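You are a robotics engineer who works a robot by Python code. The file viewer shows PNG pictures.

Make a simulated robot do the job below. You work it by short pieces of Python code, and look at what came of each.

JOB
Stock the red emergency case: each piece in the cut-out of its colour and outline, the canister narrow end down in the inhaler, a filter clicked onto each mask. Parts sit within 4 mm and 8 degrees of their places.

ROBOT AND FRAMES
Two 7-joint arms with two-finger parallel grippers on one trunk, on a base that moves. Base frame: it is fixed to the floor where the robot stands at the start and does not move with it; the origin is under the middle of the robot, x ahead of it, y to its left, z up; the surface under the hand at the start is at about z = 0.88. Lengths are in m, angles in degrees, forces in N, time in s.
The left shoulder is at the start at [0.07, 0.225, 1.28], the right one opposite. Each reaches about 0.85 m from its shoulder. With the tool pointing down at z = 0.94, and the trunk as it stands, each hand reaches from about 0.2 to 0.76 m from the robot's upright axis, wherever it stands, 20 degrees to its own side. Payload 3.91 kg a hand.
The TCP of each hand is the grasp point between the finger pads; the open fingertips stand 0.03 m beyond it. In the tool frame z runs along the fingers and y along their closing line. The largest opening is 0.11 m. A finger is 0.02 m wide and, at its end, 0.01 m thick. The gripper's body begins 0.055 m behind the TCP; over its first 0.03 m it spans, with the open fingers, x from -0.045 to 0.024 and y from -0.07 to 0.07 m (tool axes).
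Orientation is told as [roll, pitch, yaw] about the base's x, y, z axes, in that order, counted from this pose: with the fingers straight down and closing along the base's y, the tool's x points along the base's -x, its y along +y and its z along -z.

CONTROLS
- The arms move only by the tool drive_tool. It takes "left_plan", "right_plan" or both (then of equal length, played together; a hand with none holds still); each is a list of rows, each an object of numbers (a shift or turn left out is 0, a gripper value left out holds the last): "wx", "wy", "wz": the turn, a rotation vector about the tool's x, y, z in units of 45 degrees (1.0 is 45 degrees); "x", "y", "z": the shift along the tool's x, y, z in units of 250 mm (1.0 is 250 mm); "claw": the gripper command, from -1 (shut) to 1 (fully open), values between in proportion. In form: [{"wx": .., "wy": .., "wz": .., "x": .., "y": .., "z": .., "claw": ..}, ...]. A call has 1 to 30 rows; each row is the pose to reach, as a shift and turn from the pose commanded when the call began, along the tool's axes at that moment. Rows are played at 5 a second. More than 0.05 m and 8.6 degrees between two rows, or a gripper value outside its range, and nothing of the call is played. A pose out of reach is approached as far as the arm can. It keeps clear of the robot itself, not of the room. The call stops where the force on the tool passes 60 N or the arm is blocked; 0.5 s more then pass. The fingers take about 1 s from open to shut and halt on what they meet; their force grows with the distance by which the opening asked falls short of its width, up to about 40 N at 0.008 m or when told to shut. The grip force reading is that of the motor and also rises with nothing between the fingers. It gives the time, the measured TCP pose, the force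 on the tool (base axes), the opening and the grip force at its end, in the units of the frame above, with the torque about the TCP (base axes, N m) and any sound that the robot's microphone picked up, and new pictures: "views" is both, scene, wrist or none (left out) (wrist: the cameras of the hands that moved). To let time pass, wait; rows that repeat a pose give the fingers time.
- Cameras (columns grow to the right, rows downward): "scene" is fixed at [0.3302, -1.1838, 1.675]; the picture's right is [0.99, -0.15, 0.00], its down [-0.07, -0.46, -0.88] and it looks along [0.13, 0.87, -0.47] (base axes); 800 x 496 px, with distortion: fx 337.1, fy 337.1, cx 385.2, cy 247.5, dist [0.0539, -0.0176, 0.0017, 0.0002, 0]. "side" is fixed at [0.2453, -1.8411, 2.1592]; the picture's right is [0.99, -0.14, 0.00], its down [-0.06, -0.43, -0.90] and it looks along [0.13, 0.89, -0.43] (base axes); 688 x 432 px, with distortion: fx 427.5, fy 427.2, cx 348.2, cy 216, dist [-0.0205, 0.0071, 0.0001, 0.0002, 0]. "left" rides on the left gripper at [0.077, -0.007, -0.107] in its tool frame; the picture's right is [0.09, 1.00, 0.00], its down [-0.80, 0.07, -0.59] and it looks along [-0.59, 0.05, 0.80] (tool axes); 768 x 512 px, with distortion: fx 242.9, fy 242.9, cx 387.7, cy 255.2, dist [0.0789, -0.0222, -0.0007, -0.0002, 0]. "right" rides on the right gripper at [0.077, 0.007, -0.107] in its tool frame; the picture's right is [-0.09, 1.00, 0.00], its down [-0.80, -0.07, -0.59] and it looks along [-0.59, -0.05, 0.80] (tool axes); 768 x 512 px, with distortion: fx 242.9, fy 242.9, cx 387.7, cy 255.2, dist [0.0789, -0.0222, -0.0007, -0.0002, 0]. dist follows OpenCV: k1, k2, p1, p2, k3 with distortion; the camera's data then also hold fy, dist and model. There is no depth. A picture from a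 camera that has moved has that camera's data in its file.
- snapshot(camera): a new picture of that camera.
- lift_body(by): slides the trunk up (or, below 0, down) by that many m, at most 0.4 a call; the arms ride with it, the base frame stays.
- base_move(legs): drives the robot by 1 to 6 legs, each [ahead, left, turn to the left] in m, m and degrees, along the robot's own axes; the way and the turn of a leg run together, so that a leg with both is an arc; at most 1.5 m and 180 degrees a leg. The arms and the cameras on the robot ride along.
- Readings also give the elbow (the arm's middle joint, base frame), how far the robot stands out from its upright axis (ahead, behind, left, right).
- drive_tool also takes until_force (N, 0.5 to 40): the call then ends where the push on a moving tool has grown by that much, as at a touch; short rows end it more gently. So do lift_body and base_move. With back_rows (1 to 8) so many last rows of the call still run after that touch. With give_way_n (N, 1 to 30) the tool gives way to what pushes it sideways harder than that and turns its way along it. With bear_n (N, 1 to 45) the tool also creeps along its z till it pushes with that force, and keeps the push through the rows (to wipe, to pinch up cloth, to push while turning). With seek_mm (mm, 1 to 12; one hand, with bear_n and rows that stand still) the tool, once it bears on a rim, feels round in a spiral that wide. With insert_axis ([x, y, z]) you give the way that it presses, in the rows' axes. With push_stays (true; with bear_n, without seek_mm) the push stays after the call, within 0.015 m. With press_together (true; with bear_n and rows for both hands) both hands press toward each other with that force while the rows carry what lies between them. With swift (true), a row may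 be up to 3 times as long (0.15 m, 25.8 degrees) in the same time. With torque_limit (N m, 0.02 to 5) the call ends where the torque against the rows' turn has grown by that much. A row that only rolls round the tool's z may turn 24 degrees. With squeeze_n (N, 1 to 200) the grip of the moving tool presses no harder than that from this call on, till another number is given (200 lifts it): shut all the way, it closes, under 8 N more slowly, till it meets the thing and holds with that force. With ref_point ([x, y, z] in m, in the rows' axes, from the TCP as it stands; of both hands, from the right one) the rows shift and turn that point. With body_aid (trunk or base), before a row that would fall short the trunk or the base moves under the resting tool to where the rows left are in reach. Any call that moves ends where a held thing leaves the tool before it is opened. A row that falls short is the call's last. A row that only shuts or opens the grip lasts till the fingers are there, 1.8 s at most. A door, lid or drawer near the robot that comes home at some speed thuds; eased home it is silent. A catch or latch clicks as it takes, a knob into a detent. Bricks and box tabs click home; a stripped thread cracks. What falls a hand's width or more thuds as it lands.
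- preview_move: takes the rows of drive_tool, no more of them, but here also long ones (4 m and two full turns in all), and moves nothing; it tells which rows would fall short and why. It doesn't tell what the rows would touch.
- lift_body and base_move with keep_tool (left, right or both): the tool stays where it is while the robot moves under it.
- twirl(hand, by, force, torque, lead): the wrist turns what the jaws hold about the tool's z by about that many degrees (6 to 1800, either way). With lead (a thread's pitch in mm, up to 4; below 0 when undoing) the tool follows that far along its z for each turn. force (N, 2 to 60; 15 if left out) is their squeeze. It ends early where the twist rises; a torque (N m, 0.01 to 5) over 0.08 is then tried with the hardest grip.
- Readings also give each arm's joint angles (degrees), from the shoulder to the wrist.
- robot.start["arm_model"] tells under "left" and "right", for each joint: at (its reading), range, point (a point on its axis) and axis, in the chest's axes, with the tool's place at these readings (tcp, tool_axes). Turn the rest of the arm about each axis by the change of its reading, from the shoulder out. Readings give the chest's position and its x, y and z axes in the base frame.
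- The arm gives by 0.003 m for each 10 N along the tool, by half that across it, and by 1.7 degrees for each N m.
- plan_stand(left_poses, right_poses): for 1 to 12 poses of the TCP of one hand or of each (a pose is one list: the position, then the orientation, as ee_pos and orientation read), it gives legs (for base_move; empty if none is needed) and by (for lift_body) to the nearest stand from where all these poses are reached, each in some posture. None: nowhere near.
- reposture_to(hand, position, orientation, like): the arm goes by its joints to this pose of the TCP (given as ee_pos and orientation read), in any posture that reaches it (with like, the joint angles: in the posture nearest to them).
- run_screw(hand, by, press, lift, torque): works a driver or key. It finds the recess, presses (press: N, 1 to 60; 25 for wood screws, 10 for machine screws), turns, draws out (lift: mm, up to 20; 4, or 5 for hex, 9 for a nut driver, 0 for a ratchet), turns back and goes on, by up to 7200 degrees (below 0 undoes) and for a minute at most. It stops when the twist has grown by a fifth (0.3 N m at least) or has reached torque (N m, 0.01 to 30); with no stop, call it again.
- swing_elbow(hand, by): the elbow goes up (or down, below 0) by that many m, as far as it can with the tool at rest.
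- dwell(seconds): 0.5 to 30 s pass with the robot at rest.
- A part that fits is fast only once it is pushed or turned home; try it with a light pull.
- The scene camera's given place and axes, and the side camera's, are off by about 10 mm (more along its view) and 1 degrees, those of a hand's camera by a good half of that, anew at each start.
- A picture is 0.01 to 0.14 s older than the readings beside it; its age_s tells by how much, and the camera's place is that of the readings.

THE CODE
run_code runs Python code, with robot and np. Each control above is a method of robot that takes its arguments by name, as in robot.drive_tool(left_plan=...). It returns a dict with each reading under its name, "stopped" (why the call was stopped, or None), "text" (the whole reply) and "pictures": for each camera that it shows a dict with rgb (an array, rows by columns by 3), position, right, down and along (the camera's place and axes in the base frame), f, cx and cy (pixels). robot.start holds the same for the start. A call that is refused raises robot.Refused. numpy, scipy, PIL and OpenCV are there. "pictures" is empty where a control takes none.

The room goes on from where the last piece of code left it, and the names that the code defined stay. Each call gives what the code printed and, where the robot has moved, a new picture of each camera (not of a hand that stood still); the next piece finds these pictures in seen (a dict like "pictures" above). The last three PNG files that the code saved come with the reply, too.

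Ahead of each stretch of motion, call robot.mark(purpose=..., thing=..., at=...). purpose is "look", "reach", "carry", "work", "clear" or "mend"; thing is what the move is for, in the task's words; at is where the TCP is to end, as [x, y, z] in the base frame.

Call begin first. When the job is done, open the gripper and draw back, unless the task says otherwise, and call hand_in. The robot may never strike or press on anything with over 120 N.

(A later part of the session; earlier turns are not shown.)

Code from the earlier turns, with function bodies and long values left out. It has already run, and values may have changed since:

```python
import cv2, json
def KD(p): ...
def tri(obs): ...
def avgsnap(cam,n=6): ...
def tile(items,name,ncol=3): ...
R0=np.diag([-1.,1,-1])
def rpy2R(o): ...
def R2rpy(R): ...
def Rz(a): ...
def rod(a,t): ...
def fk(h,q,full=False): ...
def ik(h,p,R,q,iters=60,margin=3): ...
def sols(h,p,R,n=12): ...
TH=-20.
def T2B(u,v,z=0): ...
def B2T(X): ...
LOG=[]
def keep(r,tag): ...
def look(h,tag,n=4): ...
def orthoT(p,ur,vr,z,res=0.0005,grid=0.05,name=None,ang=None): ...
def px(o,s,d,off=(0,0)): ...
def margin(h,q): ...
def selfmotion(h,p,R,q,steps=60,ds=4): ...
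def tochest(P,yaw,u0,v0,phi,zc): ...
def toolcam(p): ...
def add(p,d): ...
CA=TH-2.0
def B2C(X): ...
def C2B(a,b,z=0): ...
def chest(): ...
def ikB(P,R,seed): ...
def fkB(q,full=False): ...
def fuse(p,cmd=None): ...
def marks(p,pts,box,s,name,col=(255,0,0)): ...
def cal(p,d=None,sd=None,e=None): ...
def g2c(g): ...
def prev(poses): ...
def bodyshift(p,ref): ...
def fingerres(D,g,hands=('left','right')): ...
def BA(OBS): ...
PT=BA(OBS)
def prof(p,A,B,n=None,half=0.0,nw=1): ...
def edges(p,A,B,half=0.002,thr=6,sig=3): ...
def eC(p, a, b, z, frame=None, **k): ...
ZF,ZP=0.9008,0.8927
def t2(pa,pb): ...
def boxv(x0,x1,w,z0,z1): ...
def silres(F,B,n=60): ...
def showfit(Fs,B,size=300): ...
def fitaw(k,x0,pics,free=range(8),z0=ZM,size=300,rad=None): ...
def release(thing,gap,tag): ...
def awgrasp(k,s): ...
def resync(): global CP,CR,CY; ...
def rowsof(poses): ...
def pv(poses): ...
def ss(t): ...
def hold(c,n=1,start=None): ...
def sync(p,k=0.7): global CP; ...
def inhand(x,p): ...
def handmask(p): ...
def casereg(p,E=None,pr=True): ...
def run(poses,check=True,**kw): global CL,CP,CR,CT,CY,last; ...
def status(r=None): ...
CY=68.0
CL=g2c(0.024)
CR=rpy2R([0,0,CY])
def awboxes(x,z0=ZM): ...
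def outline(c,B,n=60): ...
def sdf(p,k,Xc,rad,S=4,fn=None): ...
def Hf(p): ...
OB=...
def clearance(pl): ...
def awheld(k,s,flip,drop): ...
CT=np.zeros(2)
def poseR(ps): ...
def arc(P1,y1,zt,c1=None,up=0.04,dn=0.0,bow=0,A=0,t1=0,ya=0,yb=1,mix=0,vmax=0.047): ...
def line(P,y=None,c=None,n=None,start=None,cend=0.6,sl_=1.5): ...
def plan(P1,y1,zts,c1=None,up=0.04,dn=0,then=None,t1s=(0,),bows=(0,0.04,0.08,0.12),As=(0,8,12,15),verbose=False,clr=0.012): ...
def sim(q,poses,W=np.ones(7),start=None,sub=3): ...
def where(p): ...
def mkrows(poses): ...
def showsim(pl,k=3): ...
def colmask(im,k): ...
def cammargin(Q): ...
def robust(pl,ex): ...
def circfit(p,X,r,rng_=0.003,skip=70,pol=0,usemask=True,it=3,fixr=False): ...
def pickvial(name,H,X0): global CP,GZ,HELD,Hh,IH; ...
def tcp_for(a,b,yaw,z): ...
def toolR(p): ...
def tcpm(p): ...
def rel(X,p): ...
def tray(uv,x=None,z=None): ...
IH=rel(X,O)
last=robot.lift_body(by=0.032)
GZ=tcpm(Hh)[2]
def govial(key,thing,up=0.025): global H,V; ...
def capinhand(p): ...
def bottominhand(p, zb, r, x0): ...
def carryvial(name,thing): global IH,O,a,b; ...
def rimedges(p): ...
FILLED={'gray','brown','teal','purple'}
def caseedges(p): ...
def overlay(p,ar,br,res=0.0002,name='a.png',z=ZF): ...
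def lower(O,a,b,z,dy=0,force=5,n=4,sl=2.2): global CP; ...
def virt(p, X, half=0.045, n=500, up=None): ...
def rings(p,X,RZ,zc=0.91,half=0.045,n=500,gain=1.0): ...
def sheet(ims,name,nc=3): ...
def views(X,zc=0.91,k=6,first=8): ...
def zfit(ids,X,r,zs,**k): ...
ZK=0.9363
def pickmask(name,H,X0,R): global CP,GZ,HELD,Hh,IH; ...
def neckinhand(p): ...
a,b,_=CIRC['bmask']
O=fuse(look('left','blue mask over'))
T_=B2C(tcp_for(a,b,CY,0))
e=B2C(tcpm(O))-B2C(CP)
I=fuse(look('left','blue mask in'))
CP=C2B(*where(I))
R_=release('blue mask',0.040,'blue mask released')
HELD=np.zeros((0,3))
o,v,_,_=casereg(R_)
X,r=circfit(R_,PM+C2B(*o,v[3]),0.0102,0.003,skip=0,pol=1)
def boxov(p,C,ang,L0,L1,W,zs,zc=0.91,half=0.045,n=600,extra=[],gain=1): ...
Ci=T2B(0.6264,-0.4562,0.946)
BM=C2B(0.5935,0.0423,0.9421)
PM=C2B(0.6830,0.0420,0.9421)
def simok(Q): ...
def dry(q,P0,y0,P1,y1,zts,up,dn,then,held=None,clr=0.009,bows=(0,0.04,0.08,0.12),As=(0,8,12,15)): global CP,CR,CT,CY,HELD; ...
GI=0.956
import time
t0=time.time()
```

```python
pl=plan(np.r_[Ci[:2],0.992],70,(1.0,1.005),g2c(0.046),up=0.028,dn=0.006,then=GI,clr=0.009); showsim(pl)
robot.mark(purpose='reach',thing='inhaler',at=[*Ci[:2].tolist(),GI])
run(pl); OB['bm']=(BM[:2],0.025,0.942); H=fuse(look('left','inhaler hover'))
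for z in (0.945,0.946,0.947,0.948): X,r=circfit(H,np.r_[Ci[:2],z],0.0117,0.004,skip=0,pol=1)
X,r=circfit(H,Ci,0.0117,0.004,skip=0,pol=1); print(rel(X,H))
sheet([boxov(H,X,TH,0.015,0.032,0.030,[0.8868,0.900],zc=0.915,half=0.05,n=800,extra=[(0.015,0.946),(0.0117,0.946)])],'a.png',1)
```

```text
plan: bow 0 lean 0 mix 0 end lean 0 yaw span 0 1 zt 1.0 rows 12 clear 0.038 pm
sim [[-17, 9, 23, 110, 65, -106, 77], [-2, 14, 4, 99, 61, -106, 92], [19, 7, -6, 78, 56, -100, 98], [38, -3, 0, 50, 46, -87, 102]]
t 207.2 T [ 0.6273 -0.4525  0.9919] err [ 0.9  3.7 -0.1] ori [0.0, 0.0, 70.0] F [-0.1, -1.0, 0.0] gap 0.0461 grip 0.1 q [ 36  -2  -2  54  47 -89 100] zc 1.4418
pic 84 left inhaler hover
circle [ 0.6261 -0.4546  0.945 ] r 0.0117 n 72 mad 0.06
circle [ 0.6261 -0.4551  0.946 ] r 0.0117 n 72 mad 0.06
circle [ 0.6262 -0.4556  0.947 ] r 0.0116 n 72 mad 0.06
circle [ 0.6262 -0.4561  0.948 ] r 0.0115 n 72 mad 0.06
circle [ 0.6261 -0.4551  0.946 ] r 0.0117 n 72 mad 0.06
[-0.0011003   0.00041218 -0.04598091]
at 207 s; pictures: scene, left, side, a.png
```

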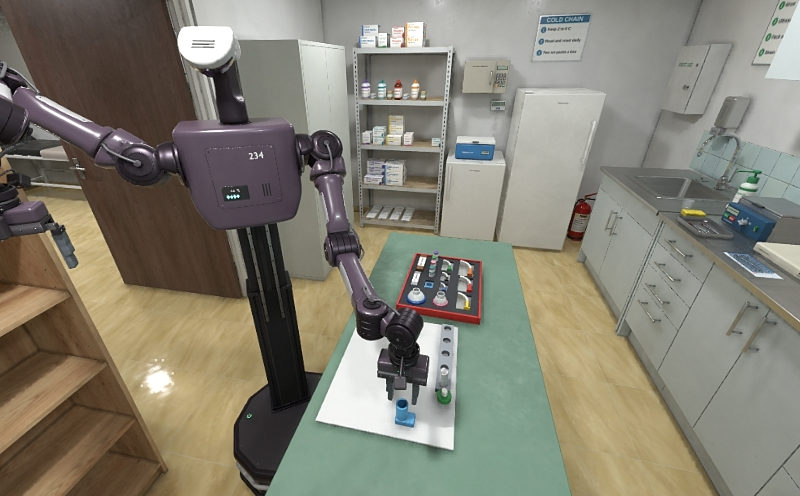

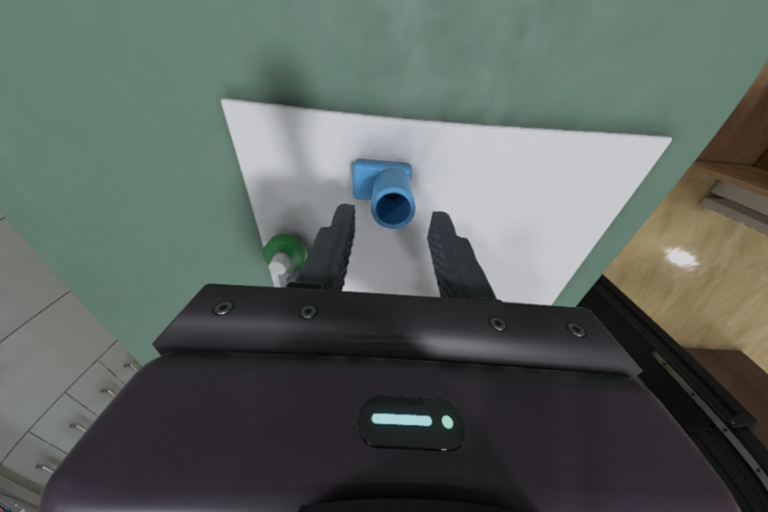

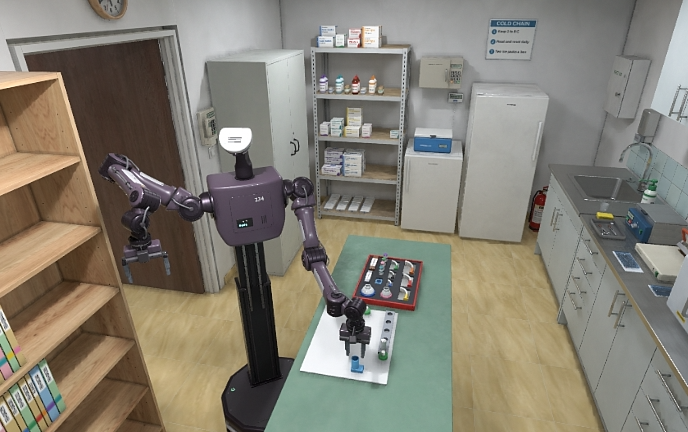

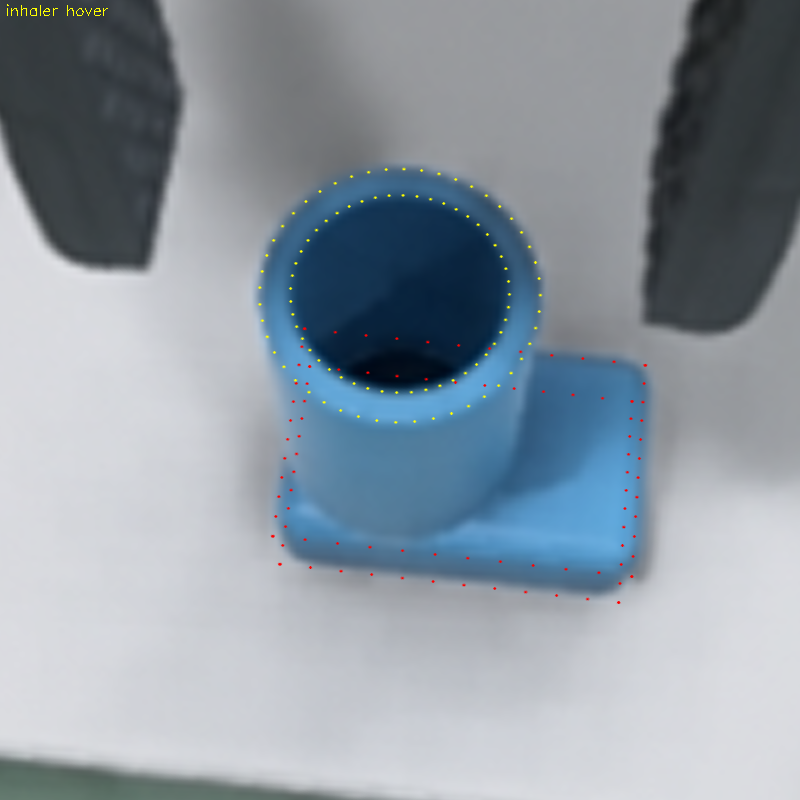

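```python
ZI=0.946; HI=H
CP=CP+0.5*(tcpm(H)-CP)
pl=line(np.r_[X[:2],GI],n=3); pl+=hold(-1,start=pl[-1]); run(pl)
Hh=fuse(look('left','inhaler held')); sync(Hh,0.5); GZ=tcpm(Hh)[2]
X,r=circfit(Hh,np.r_[tcpm(Hh)[:2],ZI],0.0117,0.003,skip=0,usemask=False,pol=1); IH=rel(X,Hh); print('in hand',IH.round(4))
sheet([boxov(Hh,X,TH,0.015,0.032,0.030,[0.8868,0.900],zc=0.915,half=0.05,n=800,extra=[(0.015,0.946),(0.0117,0.946)])],'a.png',1)
f=Hf(Hh)
for y in(0.008,0.0,-0.008,-0.016,-0.024): print(y,eC(Hh,(-0.022,y),(-0.008,y),0.8868,f))
for x in(-0.010,-0.005,0.0): print(x,eC(Hh,(x,-0.04),(x,-0.025),0.899,f))
```

```text
t 210.5 T [ 0.6236 -0.454   0.9586] err [-2.5  1.1  2.6] ori [-0.2, 0.3, 70.1] F [-0.1, 0.2, 0.2] gap 0.029 grip 12.1 q [ 36  -5   4  48  44 -81 101] zc 1.4418
pic 85 left inhaler held
sync mm [-2.1  1.   1.8]
circle [ 0.6243 -0.4543  0.946 ] r 0.0118 n 72 mad 0.12
in hand [-0.0004  0.0001 -0.012 ]
0.008 [(-0.0179, -8), (-0.0153, -34), (-0.0109, 9), (-0.0092, 8)]
0.0 [(-0.0181, -6), (-0.0152, -31), (-0.0109, 9), (-0.0091, -7)]
-0.008 [(-0.0178, -6), (-0.0152, -35), (-0.0135, 5), (-0.0109, 12), (-0.0092, 7)]
-0.016 [(-0.0188, -6), (-0.0151, -35), (-0.0133, 5), (-0.0106, 12), (-0.0088, 9)]
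-0.024 [(-0.0179, -9), (-0.0149, -32), (-0.0107, 13), (-0.0088, 13)]
-0.01 [(-0.0358, -11), (-0.0337, -18), (-0.0327, 12), (-0.0312, 8)]
-0.005 [(-0.0369, -7), (-0.0336, -17), (-0.0315, 8)]
0.0 [(-0.0372, -6), (-0.0336, -23), (-0.0315, 7), (-0.0294, -5)]
at 210 s; pictures: scene, left, side, a.png
```

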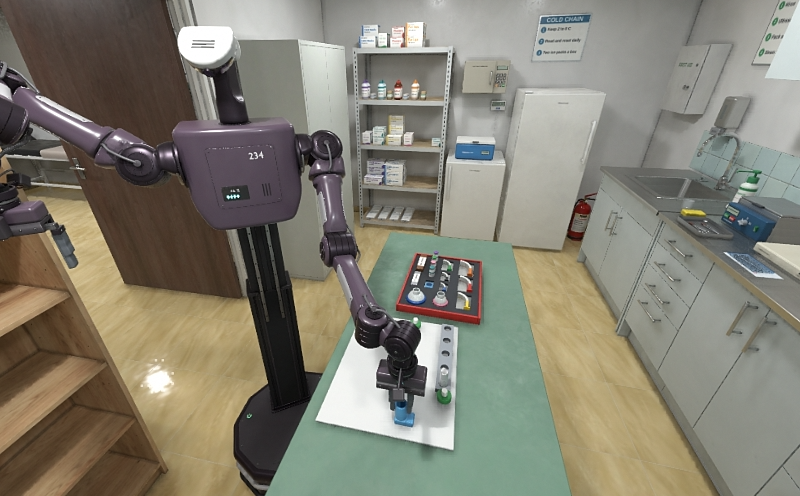

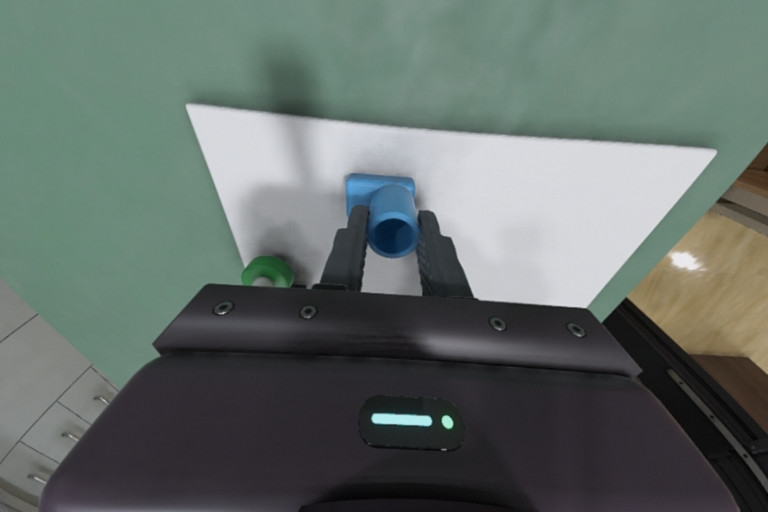

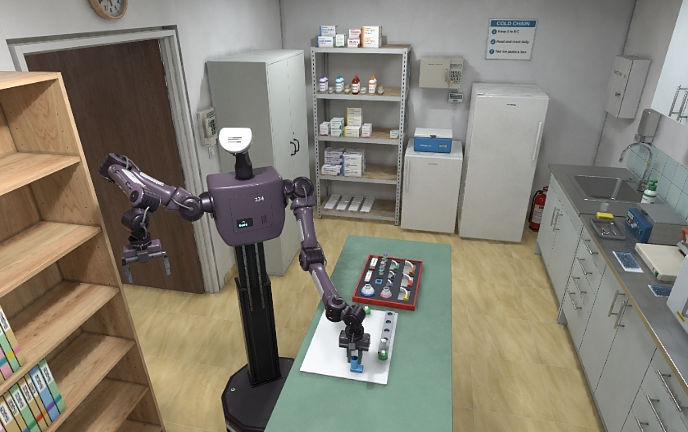

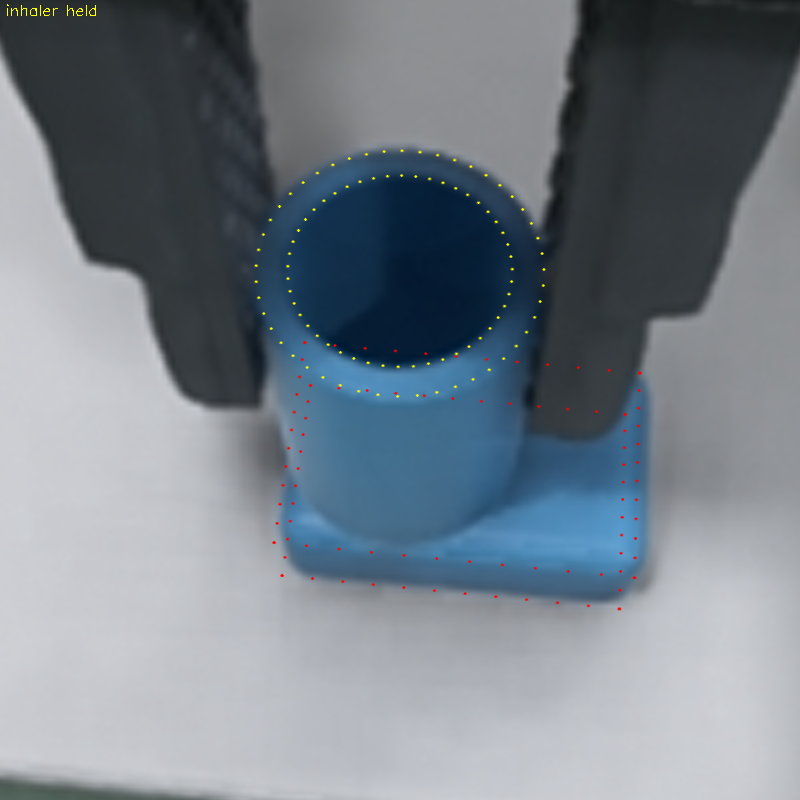

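```python
HELD=np.array([[x,y,GZ-0.885] for x in(-.015,.015) for y in(-.033,-0.01,.015)])
a,b=0.6262,0.1630; Yf=CA-0.4
Pt=tcp_for(a,b,Yf,GZ+0.025)
pl=plan(Pt,Yf,(1.03,1.04),up=0.03,dn=0.04,then=GZ+0.005,clr=0.009,As=(0,12,15),verbose=True); showsim(pl,2)
for p in pl: print(B2C(p[0]).round(3),round(p[1],1),np.round(p[3],1))
```

```text
0 0 0 0 0 1 1.03 16 camera
0 0 0 0 0 1 1.04 16 camera
0 0 0 0 0 0.8 1.03 17 camera
0 0 0 0 0.2 1 1.03 17 camera
0.04 0 0 0 0 1 1.03 16 camera
0 0 0 0 0 0.8 1.04 17 camera
0 0 0 0 0.2 1 1.04 17 camera
0.04 0 0 0 0 1 1.04 16 camera
0.04 0 0 0 0 0.8 1.03 17 camera
0.04 0 0 0 0.2 1 1.03 17 camera
0 12 0 0 0 1 1.03 17 elbow near trunk
0 12 0.5 0 0 1 1.03 17 elbow near trunk
0.08 0 0 0 0 1 1.03 17 camera
0 12 1 0 0 1 1.03 17 elbow near trunk
0.04 0 0 0 0 0.8 1.04 17 camera
0.04 0 0 0 0.2 1 1.04 17 camera
0 15 0 0 0 1 1.03 17 elbow near trunk
0 12 0 0 0 1 1.04 17 camera
0 15 0.5 0 0 1 1.03 17 elbow near trunk
0 12 0 0 0 0.8 1.03 18 elbow near trunk
0 12 0 0 0.2 1 1.03 18 elbow near trunk
0 12 0.5 0 0 1 1.04 17 margin 8: left hand would fall short: row 14, 15, 16, 17 (row 14: the arm would meet the robot's body; short by 0.043 m and 7.0 degrees; another posture of the arm reache
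0 15 1 0 0 1 1.03 17 elbow near trunk
0.08 0 0 0 0 1 1.04 17 camera
0 12 0.5 0 0 0.8 1.03 18 elbow near trunk
0 12 0.5 0 0.2 1 1.03 18 elbow near trunk
0 12 1 0 0 1 1.04 17 camera
0.08 0 0 0 0 0.8 1.03 17 camera
0.08 0 0 0 0.2 1 1.03 17 camera
0 12 1 0 0 0.8 1.03 18 elbow near trunk
0 12 1 0 0.2 1 1.03 18 elbow near trunk
0 15 0 0 0 1 1.04 18 elbow near trunk
0.04 12 0 0 0 1 1.03 17 None
plan: bow 0.04 lean 12 mix 0 end lean 0 yaw span 0 1 zt 1.03 rows 17 clear 0.014 pm
sim [[37, -3, 0, 51, 47, -86, 101], [26, 7, -6, 72, 48, -102, 89], [14, 12, 3, 87, 43, -105, 73], [0, 7, 17, 102, 39, -98, 52], [-7, -2, 33, 112, 31, -91, 30], [-8, -7, 49, 115, 21, -90, 9], [-5, -10, 66, 116, 12, -90, -13], [-2, -3, 78, 109, 5, -101, -28], [-1, -1, 82, 100, 4, -98, -32]]
[ 0.639 -0.432  0.985] 70.0 [0. 0.]
[ 0.645 -0.408  1.019] 66.2 [0. 0.]
[ 0.654 -0.364  1.029] 59.6 [0. 0.]
[ 0.661 -0.32   1.03 ] 52.7 [0. 0.]
[ 0.667 -0.275  1.03 ] 45.7 [ 0.3 -0.5]
[ 0.671 -0.23   1.03 ] 38.8 [ 2.5 -3.2]
[ 0.673 -0.187  1.03 ] 32.1 [ 5.9 -6.3]
[ 0.673 -0.144  1.03 ] 25.4 [ 9.6 -8.4]
[ 0.672 -0.098  1.03 ] 18.4 [11.8 -8.2]
[ 0.668 -0.053  1.03 ] 11.4 [12.7 -6.7]
[ 0.663 -0.008  1.03 ] 4.3 [13.5 -5.1]
[0.656 0.037 1.03 ] -2.6 [14.  -3.4]
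[0.647 0.081 1.03 ] -9.6 [14.3 -1.6]
[0.638 0.12  1.029] -15.7 [11. -0.]
[0.631 0.147 1.027] -19.9 [4.1 0.3]
[0.627 0.163 1.001] -22.4 [0. 0.]
[0.627 0.163 0.983] -22.4 [0. 0.]
at 210 s; pictures: scene, side
```

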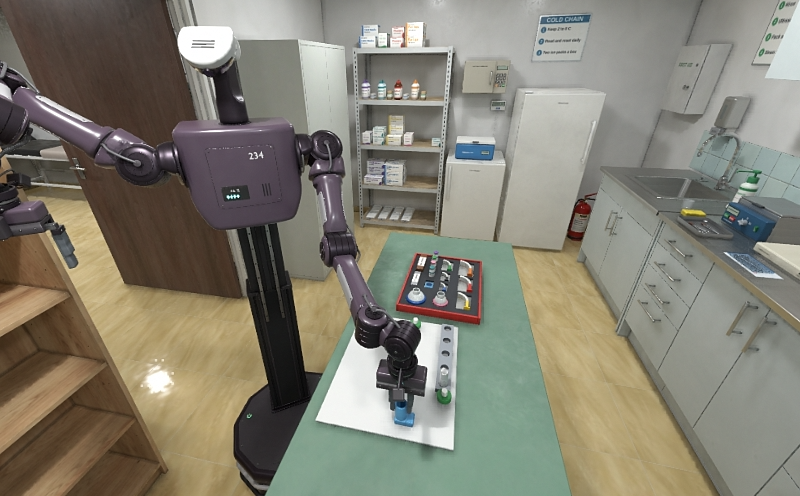

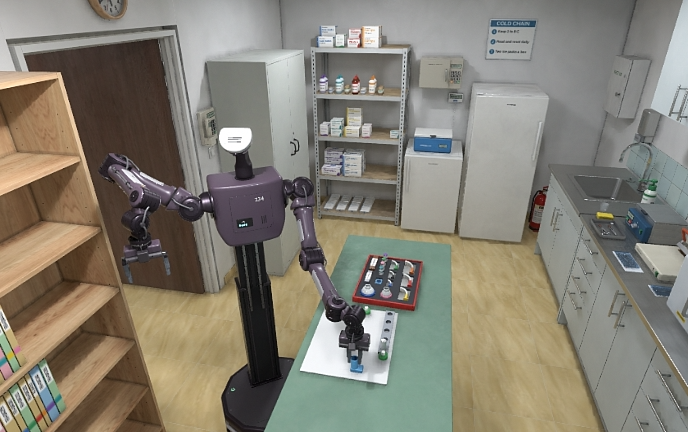

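```python
robot.mark(purpose='carry',thing='inhaler to its cut-out',at=[*Pt[:2].tolist(),GZ+0.006])
run(pl); O=fuse(look('left','inhaler over')); casereg(O)
X,r=circfit(O,tcpm(O)+toolR(O)@R0@IH,0.0117,0.002,skip=0,usemask=False,pol=1); print(rel(X,O)); print(where(O),B2C(tcp_for(a,b,CY,0)), B2C(tcpm(O))-B2C(CP))
o,v,_,_=casereg(O,pr=False); dz=X[2]-ZI
sheet([boxov(O,X,O['ori'][2]-90+0.5,0.0145,0.033,0.030,[0.8868+dz,0.900+dz],zc=0.93,half=0.05,n=700,extra=[(0.015,X[2]),(0.0117,X[2])]),
 boxov(O,C2B(0.6262+o[0],0.1540+o[1],0),CA-90,0.0254,0.0254,0.0334,[ZF+v[3]],zc=0.93,half=0.05,n=700)],'a.png',2)
```

```text
t 216.1 T [0.6352 0.1405 0.9811] err [ 3.3 -0.4 -1.9] ori [-0.2, 0.1, -22.5] F [-0.3, 0.4, -0.1] gap 0.029 grip 12.5 q [ -2   0  78  98  16 -98 -41] zc 1.4422
pic 86 left inhaler over
inhaler over n 59 case seen at offset mm [ 1.09 -0.85] deg -0.28 dz 1.25 mad 0.25
circle [0.6345 0.1408 0.9689] r 0.0118 n 72 mad 0.05
[-0.00044534  0.00014992 -0.01198933]
[0.6286 0.1636 0.9797] [0.62661147 0.16291273 0.        ] [ 0.00306454 -0.00018717 -0.002064  ]
at 216 s; pictures: scene, left, side, a.png
```

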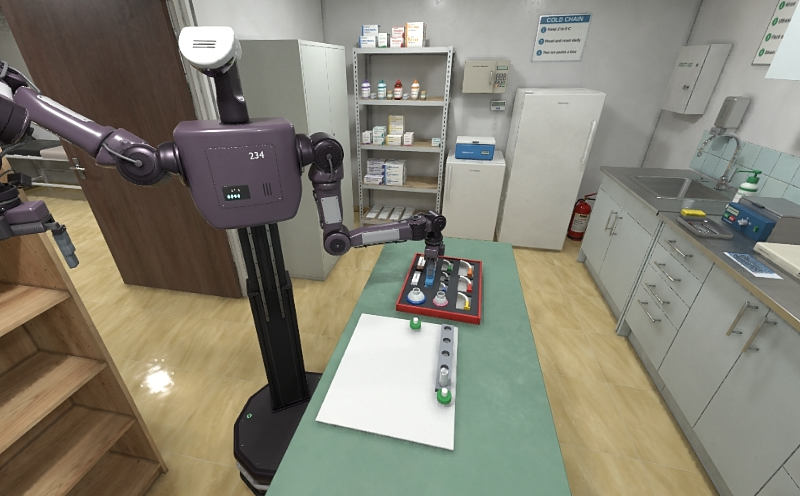

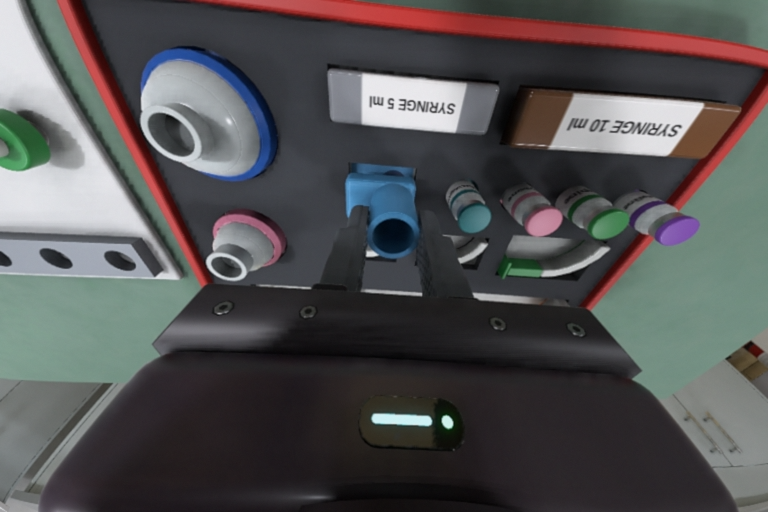

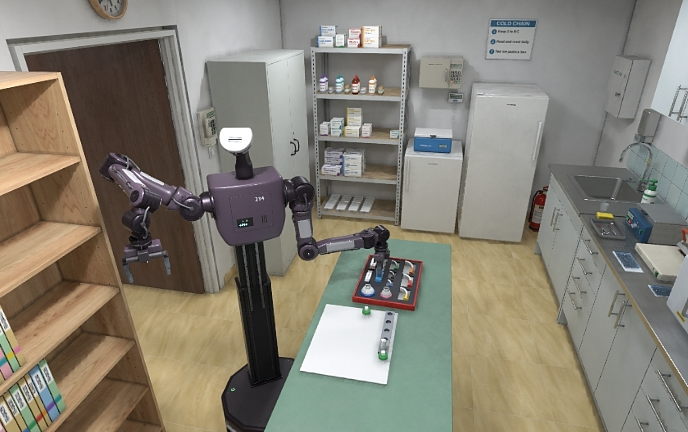

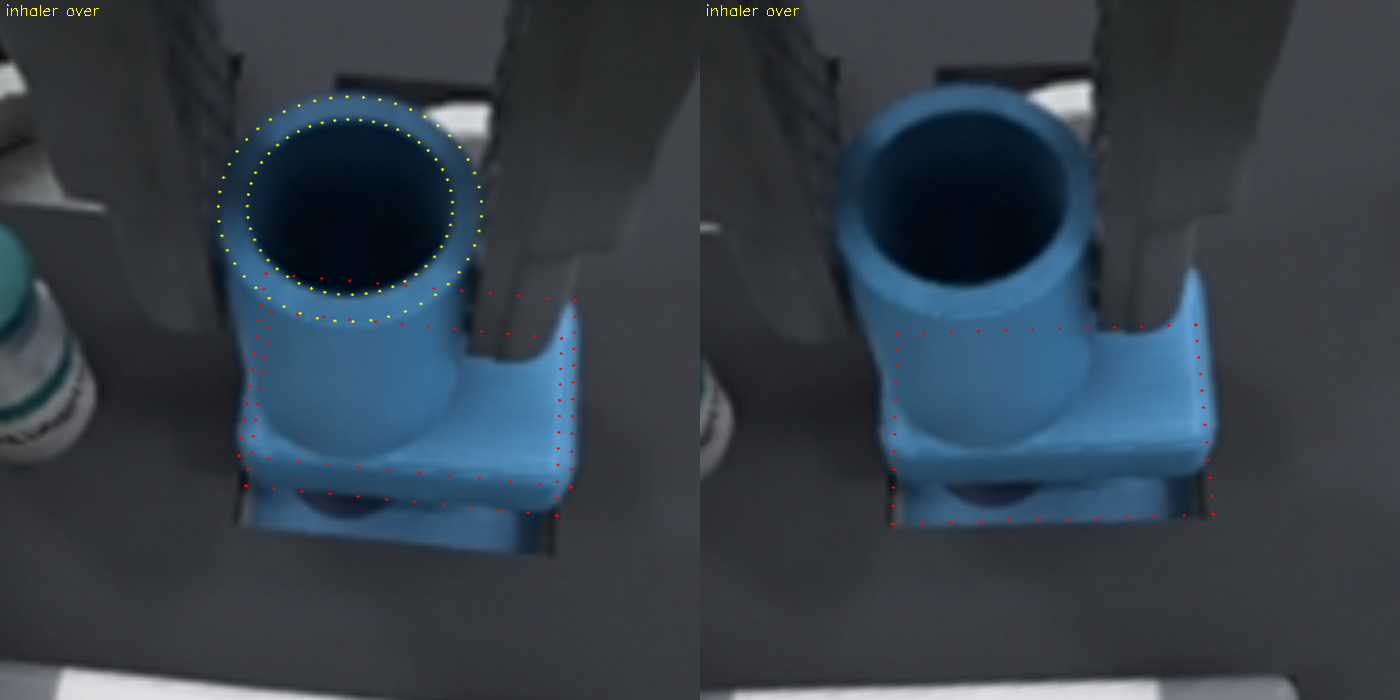

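```python
f=Hf(O); zf=ZF+v[3]
print('pocket near edge'); 
for y in(0.010,0.0,-0.010,-0.020): print(y,eC(O,(-0.026,y),(-0.012,y),zf,f))
print('pocket ends')
for x in(-0.0175,-0.016): print(x,eC(O,(x,-0.042),(x,-0.028),zf,f),eC(O,(x,0.008),(x,0.024),zf,f))
print('base near edge')
for y in(0.010,-0.012,-0.018,-0.026): print(y,eC(O,(-0.020,y),(-0.010,y),0.8875+dz,f))
print('base ends')
for x in(-0.011,-0.009,-0.005): print(x,eC(O,(x,-0.042),(x,-0.028),0.899+dz,f),eC(O,(x,0.008),(x,0.022),0.899+dz,f))
print(O['ori'], toolR(O)[:,2])
```

```text
pocket near edge
0.01 [(-0.0197, 19), (-0.0157, -7)]
0.0 [(-0.0196, 29), (-0.0168, -32), (-0.0144, -6), (-0.0127, 24)]
-0.01 [(-0.0196, 23), (-0.0144, -15), (-0.0126, 12)]
-0.02 [(-0.0196, 30), (-0.0125, -14)]
pocket ends
-0.0175 [(-0.034, -16), (-0.0328, 7), (-0.0285, 11)] [(0.0126, -5), (0.014, 8), (0.0155, -29), (0.0169, 12)]
-0.016 [(-0.0341, -19), (-0.0328, 7), (-0.0318, -3), (-0.0285, 13)] [(0.0115, -5), (0.0125, -5), (0.014, 9), (0.0155, -29), (0.0169, 15)]
base near edge
0.01 [(-0.0182, -7), (-0.0111, 14)]
-0.012 [(-0.017, -15), (-0.0151, 11), (-0.011, 19)]
-0.018 [(-0.0168, -7), (-0.0153, -10), (-0.0111, 16)]
-0.026 [(-0.0158, -6), (-0.0111, 15)]
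base ends
-0.011 [(-0.0334, 51), (-0.0315, 8), (-0.0301, -9)] [(0.0115, 13), (0.0153, -45)]
-0.009 [(-0.0336, 53), (-0.0302, -12)] [(0.0118, 13), (0.0154, -47)]
-0.005 [(-0.0335, 52), (-0.0314, 8), (-0.0303, -14)] [(0.0138, 6), (0.0154, -50)]
[ -0.2   0.1 -22.5] [-3.06385172e-03 -9.20593345e-04 -9.99994883e-01]
at 216 s; pictures: none, as the robot has not moved
```

```python
m=where(O)
print(lower(O,m[0]-0.0014,m[1]+0.0004,GZ+0.002,n=5,force=4,sl=3))
I=fuse(look('left','inhaler in')); print(where(I), GZ+0.0057)
tile([(I,(300,120,490,320),4)],'a.png',1)
```

```text
shift mm [-1.4  0.4] z meas 0.9797
t 217.7 T [0.6319 0.1413 0.9641] err [-0.7 -0.7  0. ] ori [0.0, -0.1, -22.3] F [-0.8, -0.1, 1.3] gap 0.029 grip 12.0 q [ -2  -1  79  96  15 -95 -41] zc 1.4422
    ["stopped in row 5 (left hand): the force on the tool changed by as much as was asked; the commanded pose now lies on the row's line, as far along as the tool got"]
stopped in row 5 (left hand): the force on the tool changed by as much as was asked; the commanded pose now lies on the row's line, as far along as the tool got
pic 87 left inhaler in
[0.6264 0.1642 0.9621] 0.9636882631461257
at 218 s; pictures: scene, left, side, a.png
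```

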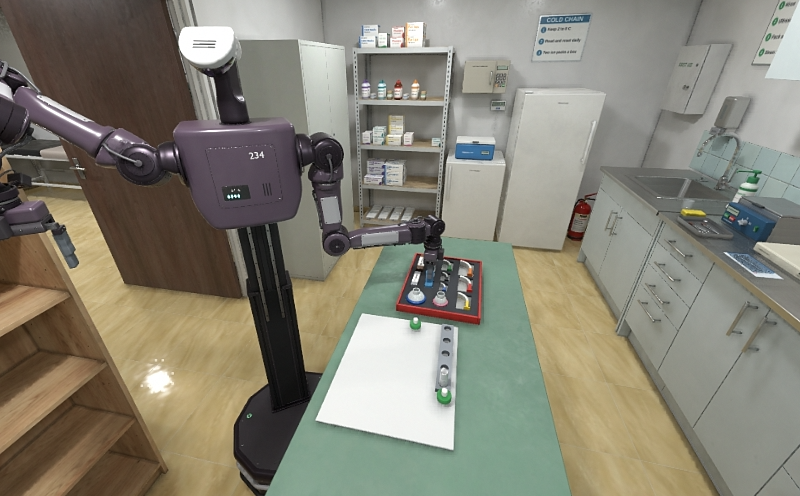

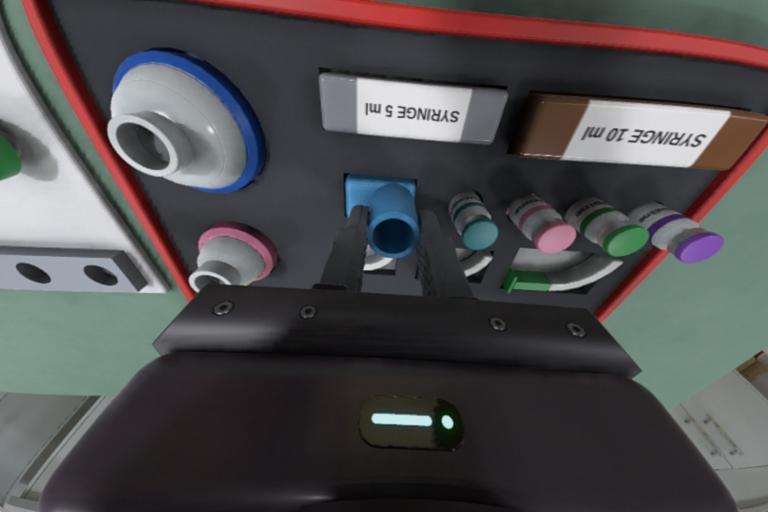

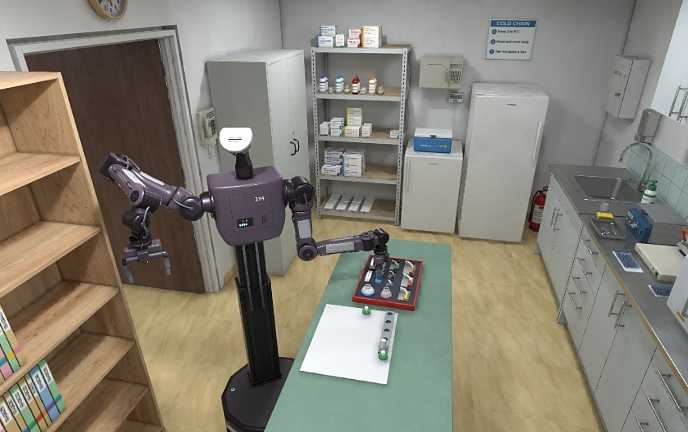

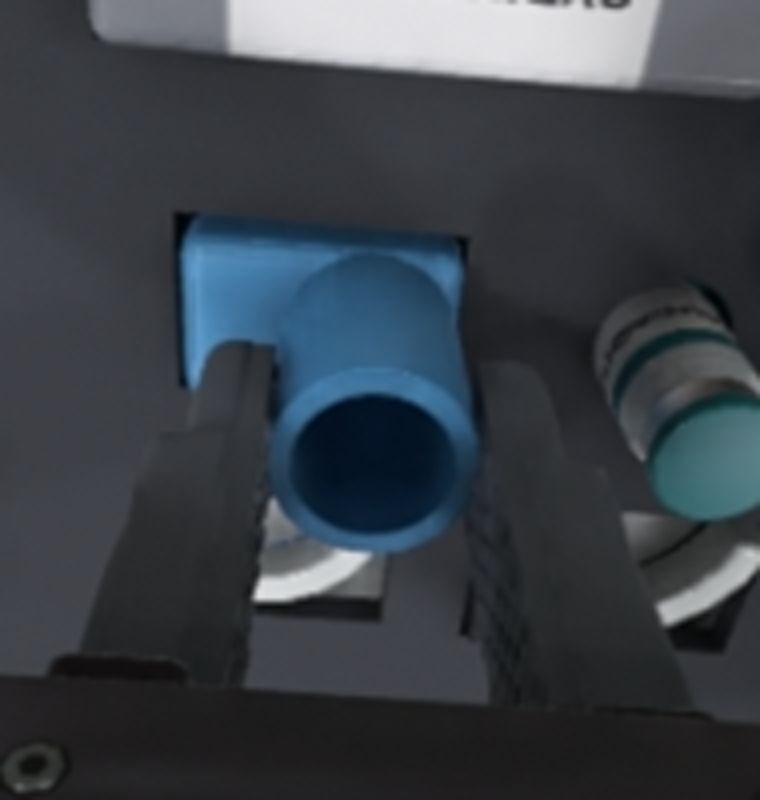

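```python
CP=C2B(*where(I)); R_=release('inhaler',0.039,'inhaler released'); HELD=np.zeros((0,3)); IR=R_
o,v,_,_=casereg(R_); X,r=circfit(R_,np.r_[tcpm(R_)[:2],ZI+0.0058+v[3]],0.0117,0.003,skip=0,usemask=False,pol=1); print(B2C(X)-[*o,v[3]])
_=zfit([69,68,38,39,21],PT['can'],0.0108,[0.941,0.942,0.943,0.944,0.945],skip=60)
sheet([rings(LOG[i],PT['can'],[(0.0108,0.943),(0.0108,0.899)],zc=0.92,half=0.035) for i in(69,68,38,23,44,73)],'a.png')
```

```text
t 218.9 T [0.6321 0.1416 0.9637] err [ 0.3 -0.6  1.6] ori [-0.3, -0.2, -22.3] F [0.2, 0.5, 0.0] gap 0.0389 grip 0.0 q [ -1  -1  79  96  15 -95 -42] zc 1.4422
pic 88 left inhaler released
inhaler released n 39 case seen at offset mm [ 0.39 -1.51] deg 0.01 dz 0.96 mad 0.24
circle [0.6312 0.1411 0.9528] r 0.0116 n 72 mad 0.01
[0.62553844 0.16450679 0.9518    ]
0.941 mean [ 0.7208 -0.3331] spread mm 2.97 r [10.2 10.   8.6  9.1 10.4]
0.942 mean [ 0.7206 -0.3335] spread mm 2.58 r [10.1  9.9  8.3  9.1 10.3]
0.943 mean [ 0.7203 -0.3338] spread mm 2.27 r [10.   9.9  8.1  8.9 10.2]
0.944 mean [ 0.72   -0.3341] spread mm 1.93 r [ 9.9  9.8  8.2  8.8 10.1]
0.945 mean [ 0.7195 -0.3344] spread mm 1.65 r [ 9.8  9.7  8.9  8.7 10.1]
at 219 s; pictures: scene, left, side, a.png
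```

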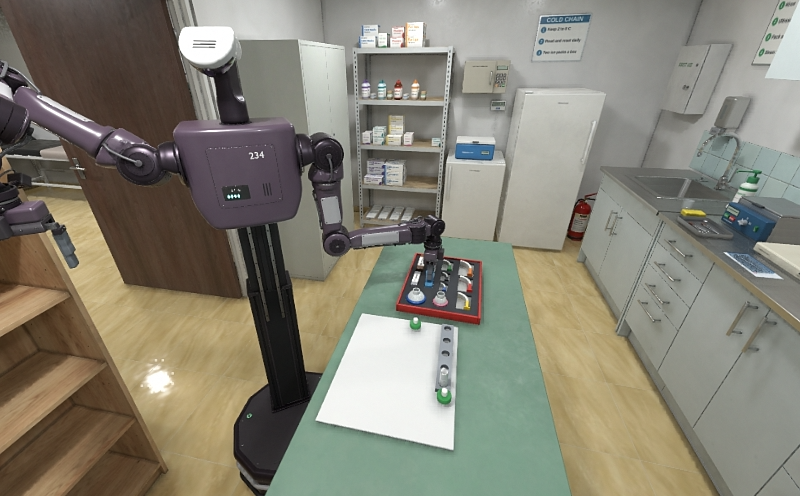

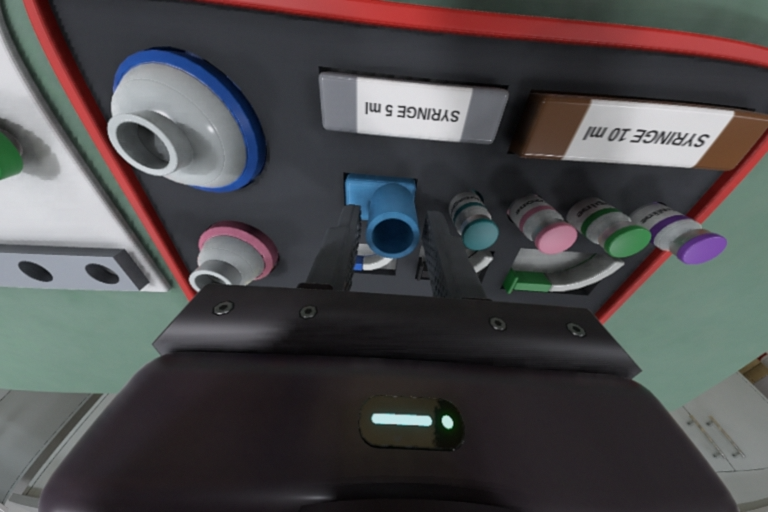

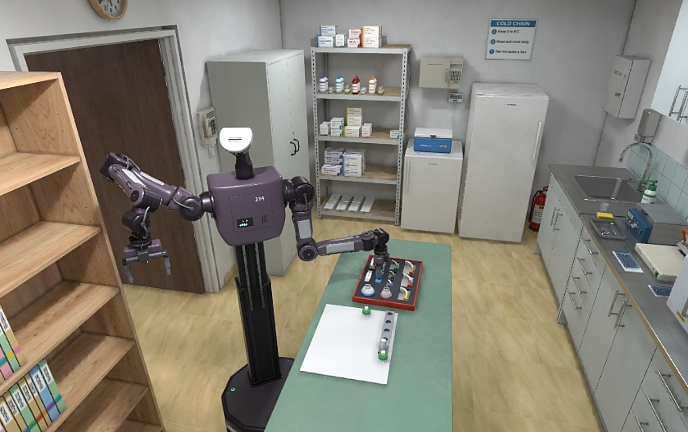

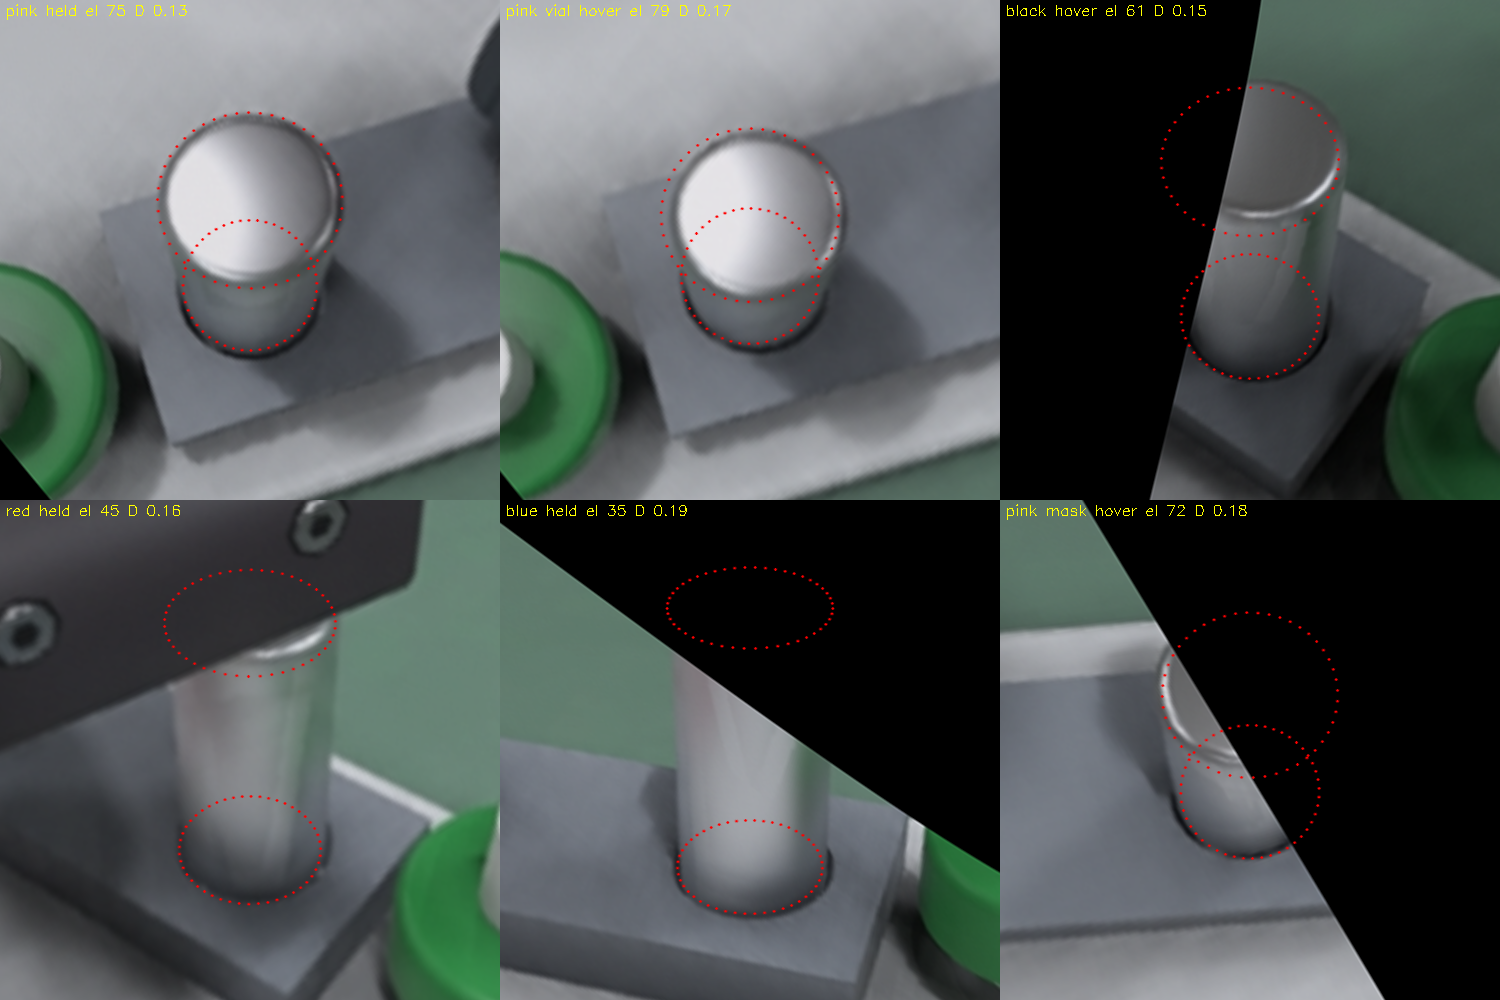

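```python
ZC=0.9455; GC=ZC-0.012+0.032; Cc=T2B(0.7185,-0.3335,ZC); PT['can']=Cc; IC=C2B(0.6256,0.1643,0.9518)
OB.pop('can'); t0=time.time()
for Yp in(-50,-70,-90):
    d,Q=dry(last['left_joint angles'],CP,CY,np.r_[Cc[:2],0.992],Yp,(1.005,),0.036,0.006,GC,clr=0.005,As=(0,8),bows=(0,0.04))
    print(Yp,d,None if Q is None else Q[[0,len(Q)//2,-2,-1]].round())
    if d is None: continue
    OB['inh']=(IC[:2],0.015,0.952)
    hd=np.array([[x,y,GC-0.885] for x in(-.011,.011) for y in(-.011,.011)])
    for Yf in(Yp,-40,-22):
        d2,Q2=dry(Q[-1],np.r_[Cc[:2],GC],Yp,np.r_[IC[:2],GC+0.074],Yf,(1.045,),0.03,0.003,GC+0.02,hd,clr=0.004,As=(0,8),bows=(0,0.04))
        print('   ',Yf,d2,None if Q2 is None else Q2[[-2,-1]].round().tolist(),round(time.time()-t0))
    OB.pop('inh')
```

```text
-50 None None
-70 {'c': 0.0, 'bow': 0, 'A': 0, 'ya': 0, 'yb': 1, 'zt': 1.005, 'mix': 0, 'n': 13} [[  -3.   -1.   78.  100.   16.  -99.  -40.]
 [   2.    5.   34.   97.   12. -101.  -22.]
 [  26.    8.   16.   66.    7.  -93.  -20.]
 [  26.    8.   16.   61.    7.  -88.  -20.]]
    -70 {'c': 0.0, 'bow': 0, 'A': 0, 'ya': 0, 'yb': 1, 'zt': 1.045, 'mix': 0, 'n': 13} [[0.0, -0.0, 83.0, 107.0, -1.0, -107.0, -77.0], [-0.0, -2.0, 83.0, 100.0, -1.0, -99.0, -77.0]] 1
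    -40 {'c': 0.0, 'bow': 0, 'A': 0, 'ya': 0, 'yb': 1, 'zt': 1.045, 'mix': 0, 'n': 13} [[-3.0, 1.0, 78.0, 107.0, 11.0, -107.0, -54.0], [-2.0, -1.0, 79.0, 100.0, 12.0, -99.0, -55.0]] 1
    -22 {'c': 2.4, 'bow': 0, 'A': 0, 'ya': 0.2, 'yb': 1, 'zt': 1.045, 'mix': 0, 'n': 13} [[-5.0, 1.0, 76.0, 107.0, 17.0, -108.0, -40.0], [-3.0, -1.0, 77.0, 100.0, 18.0, -99.0, -42.0]] 2
-90 {'c': 0.0, 'bow': 0, 'A': 0, 'ya': 0, 'yb': 1, 'zt': 1.005, 'mix': 0, 'n': 13} [[  -3.   -1.   78.  100.   16.  -99.  -40.]
 [   3.    4.   35.   97.    7. -101.  -31.]
 [  26.    9.   17.   66.   -0.  -93.  -34.]
 [  26.    9.   17.   61.   -0.  -89.  -34.]]
    -90 {'c': 0.0, 'bow': 0, 'A': 0, 'ya': 0, 'yb': 1, 'zt': 1.045, 'mix': 0, 'n': 13} [[3.0, -0.0, 86.0, 107.0, -10.0, -107.0, -92.0], [1.0, -2.0, 86.0, 100.0, -10.0, -99.0, -91.0]] 2
    -40 {'c': 0.0, 'bow': 0, 'A': 0, 'ya': 0, 'yb': 1, 'zt': 1.045, 'mix': 0, 'n': 13} [[-3.0, 1.0, 79.0, 107.0, 10.0, -107.0, -54.0], [-2.0, -1.0, 79.0, 100.0, 10.0, -99.0, -55.0]] 2
    -22 {'c': 0.0, 'bow': 0, 'A': 0, 'ya': 0, 'yb': 1, 'zt': 1.045, 'mix': 0, 'n': 13} [[-5.0, 1.0, 76.0, 107.0, 18.0, -108.0, -40.0], [-3.0, -1.0, 77.0, 100.0, 18.0, -99.0, -42.0]] 2
at 219 s; pictures: none, as the robot has not moved
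```

```python
pl=plan(np.r_[Cc[:2],0.992],-85,(1.005,1.01),g2c(0.036),up=0.036,dn=0.006,then=GC,clr=0.006); showsim(pl)
print([B2C(p[0]).round(3).tolist() for p in pl[:4]],[round(p[1]) for p in pl[:4]])
robot.mark(purpose='reach',thing='canister',at=[*Cc[:2].tolist(),GC])
run(pl); OB['inh']=(IC[:2],0.015,0.952); H=fuse(look('left','canister hover')); HC=H
X,r=circfit(H,Cc,0.0103,0.003,skip=60); print(rel(X,H))
sheet([rings(H,X,[],zc=0.92,half=0.035,n=700),rings(H,X,[(r,ZC),(0.0107,0.899)],zc=0.92,half=0.035,n=700)],'a.png',2)
```

```text
plan: bow 0 lean 0 mix 0 end lean 0 yaw span 0 0.8 zt 1.005 rows 13 clear 0.015 vt
sim [[-3, -1, 78, 100, 16, -99, -40], [-4, -2, 59, 106, 11, -102, -38], [0, 2, 41, 101, 6, -102, -36], [12, 6, 27, 86, 1, -100, -37], [26, 8, 16, 66, 3, -93, -31]]
[[0.626, 0.164, 0.989], [0.633, 0.132, 1.004], [0.643, 0.089, 1.005], [0.652, 0.046, 1.005]] [-22, -28, -35, -42]
t 222.0 T [ 0.7172 -0.3308  0.9949] err [-1.3  2.7  2.9] ori [0.2, -0.2, -84.9] F [0.3, 0.1, 0.1] gap 0.0361 grip 0.1 q [ 24   8  17  69   1 -94 -30] zc 1.4408
pic 89 left canister hover
circle [ 0.7182 -0.3336  0.9455] r 0.0102 n 47 mad 0.22
[ 0.0019892   0.00019077 -0.04981114]
at 222 s; pictures: scene, left, side, a.png
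```

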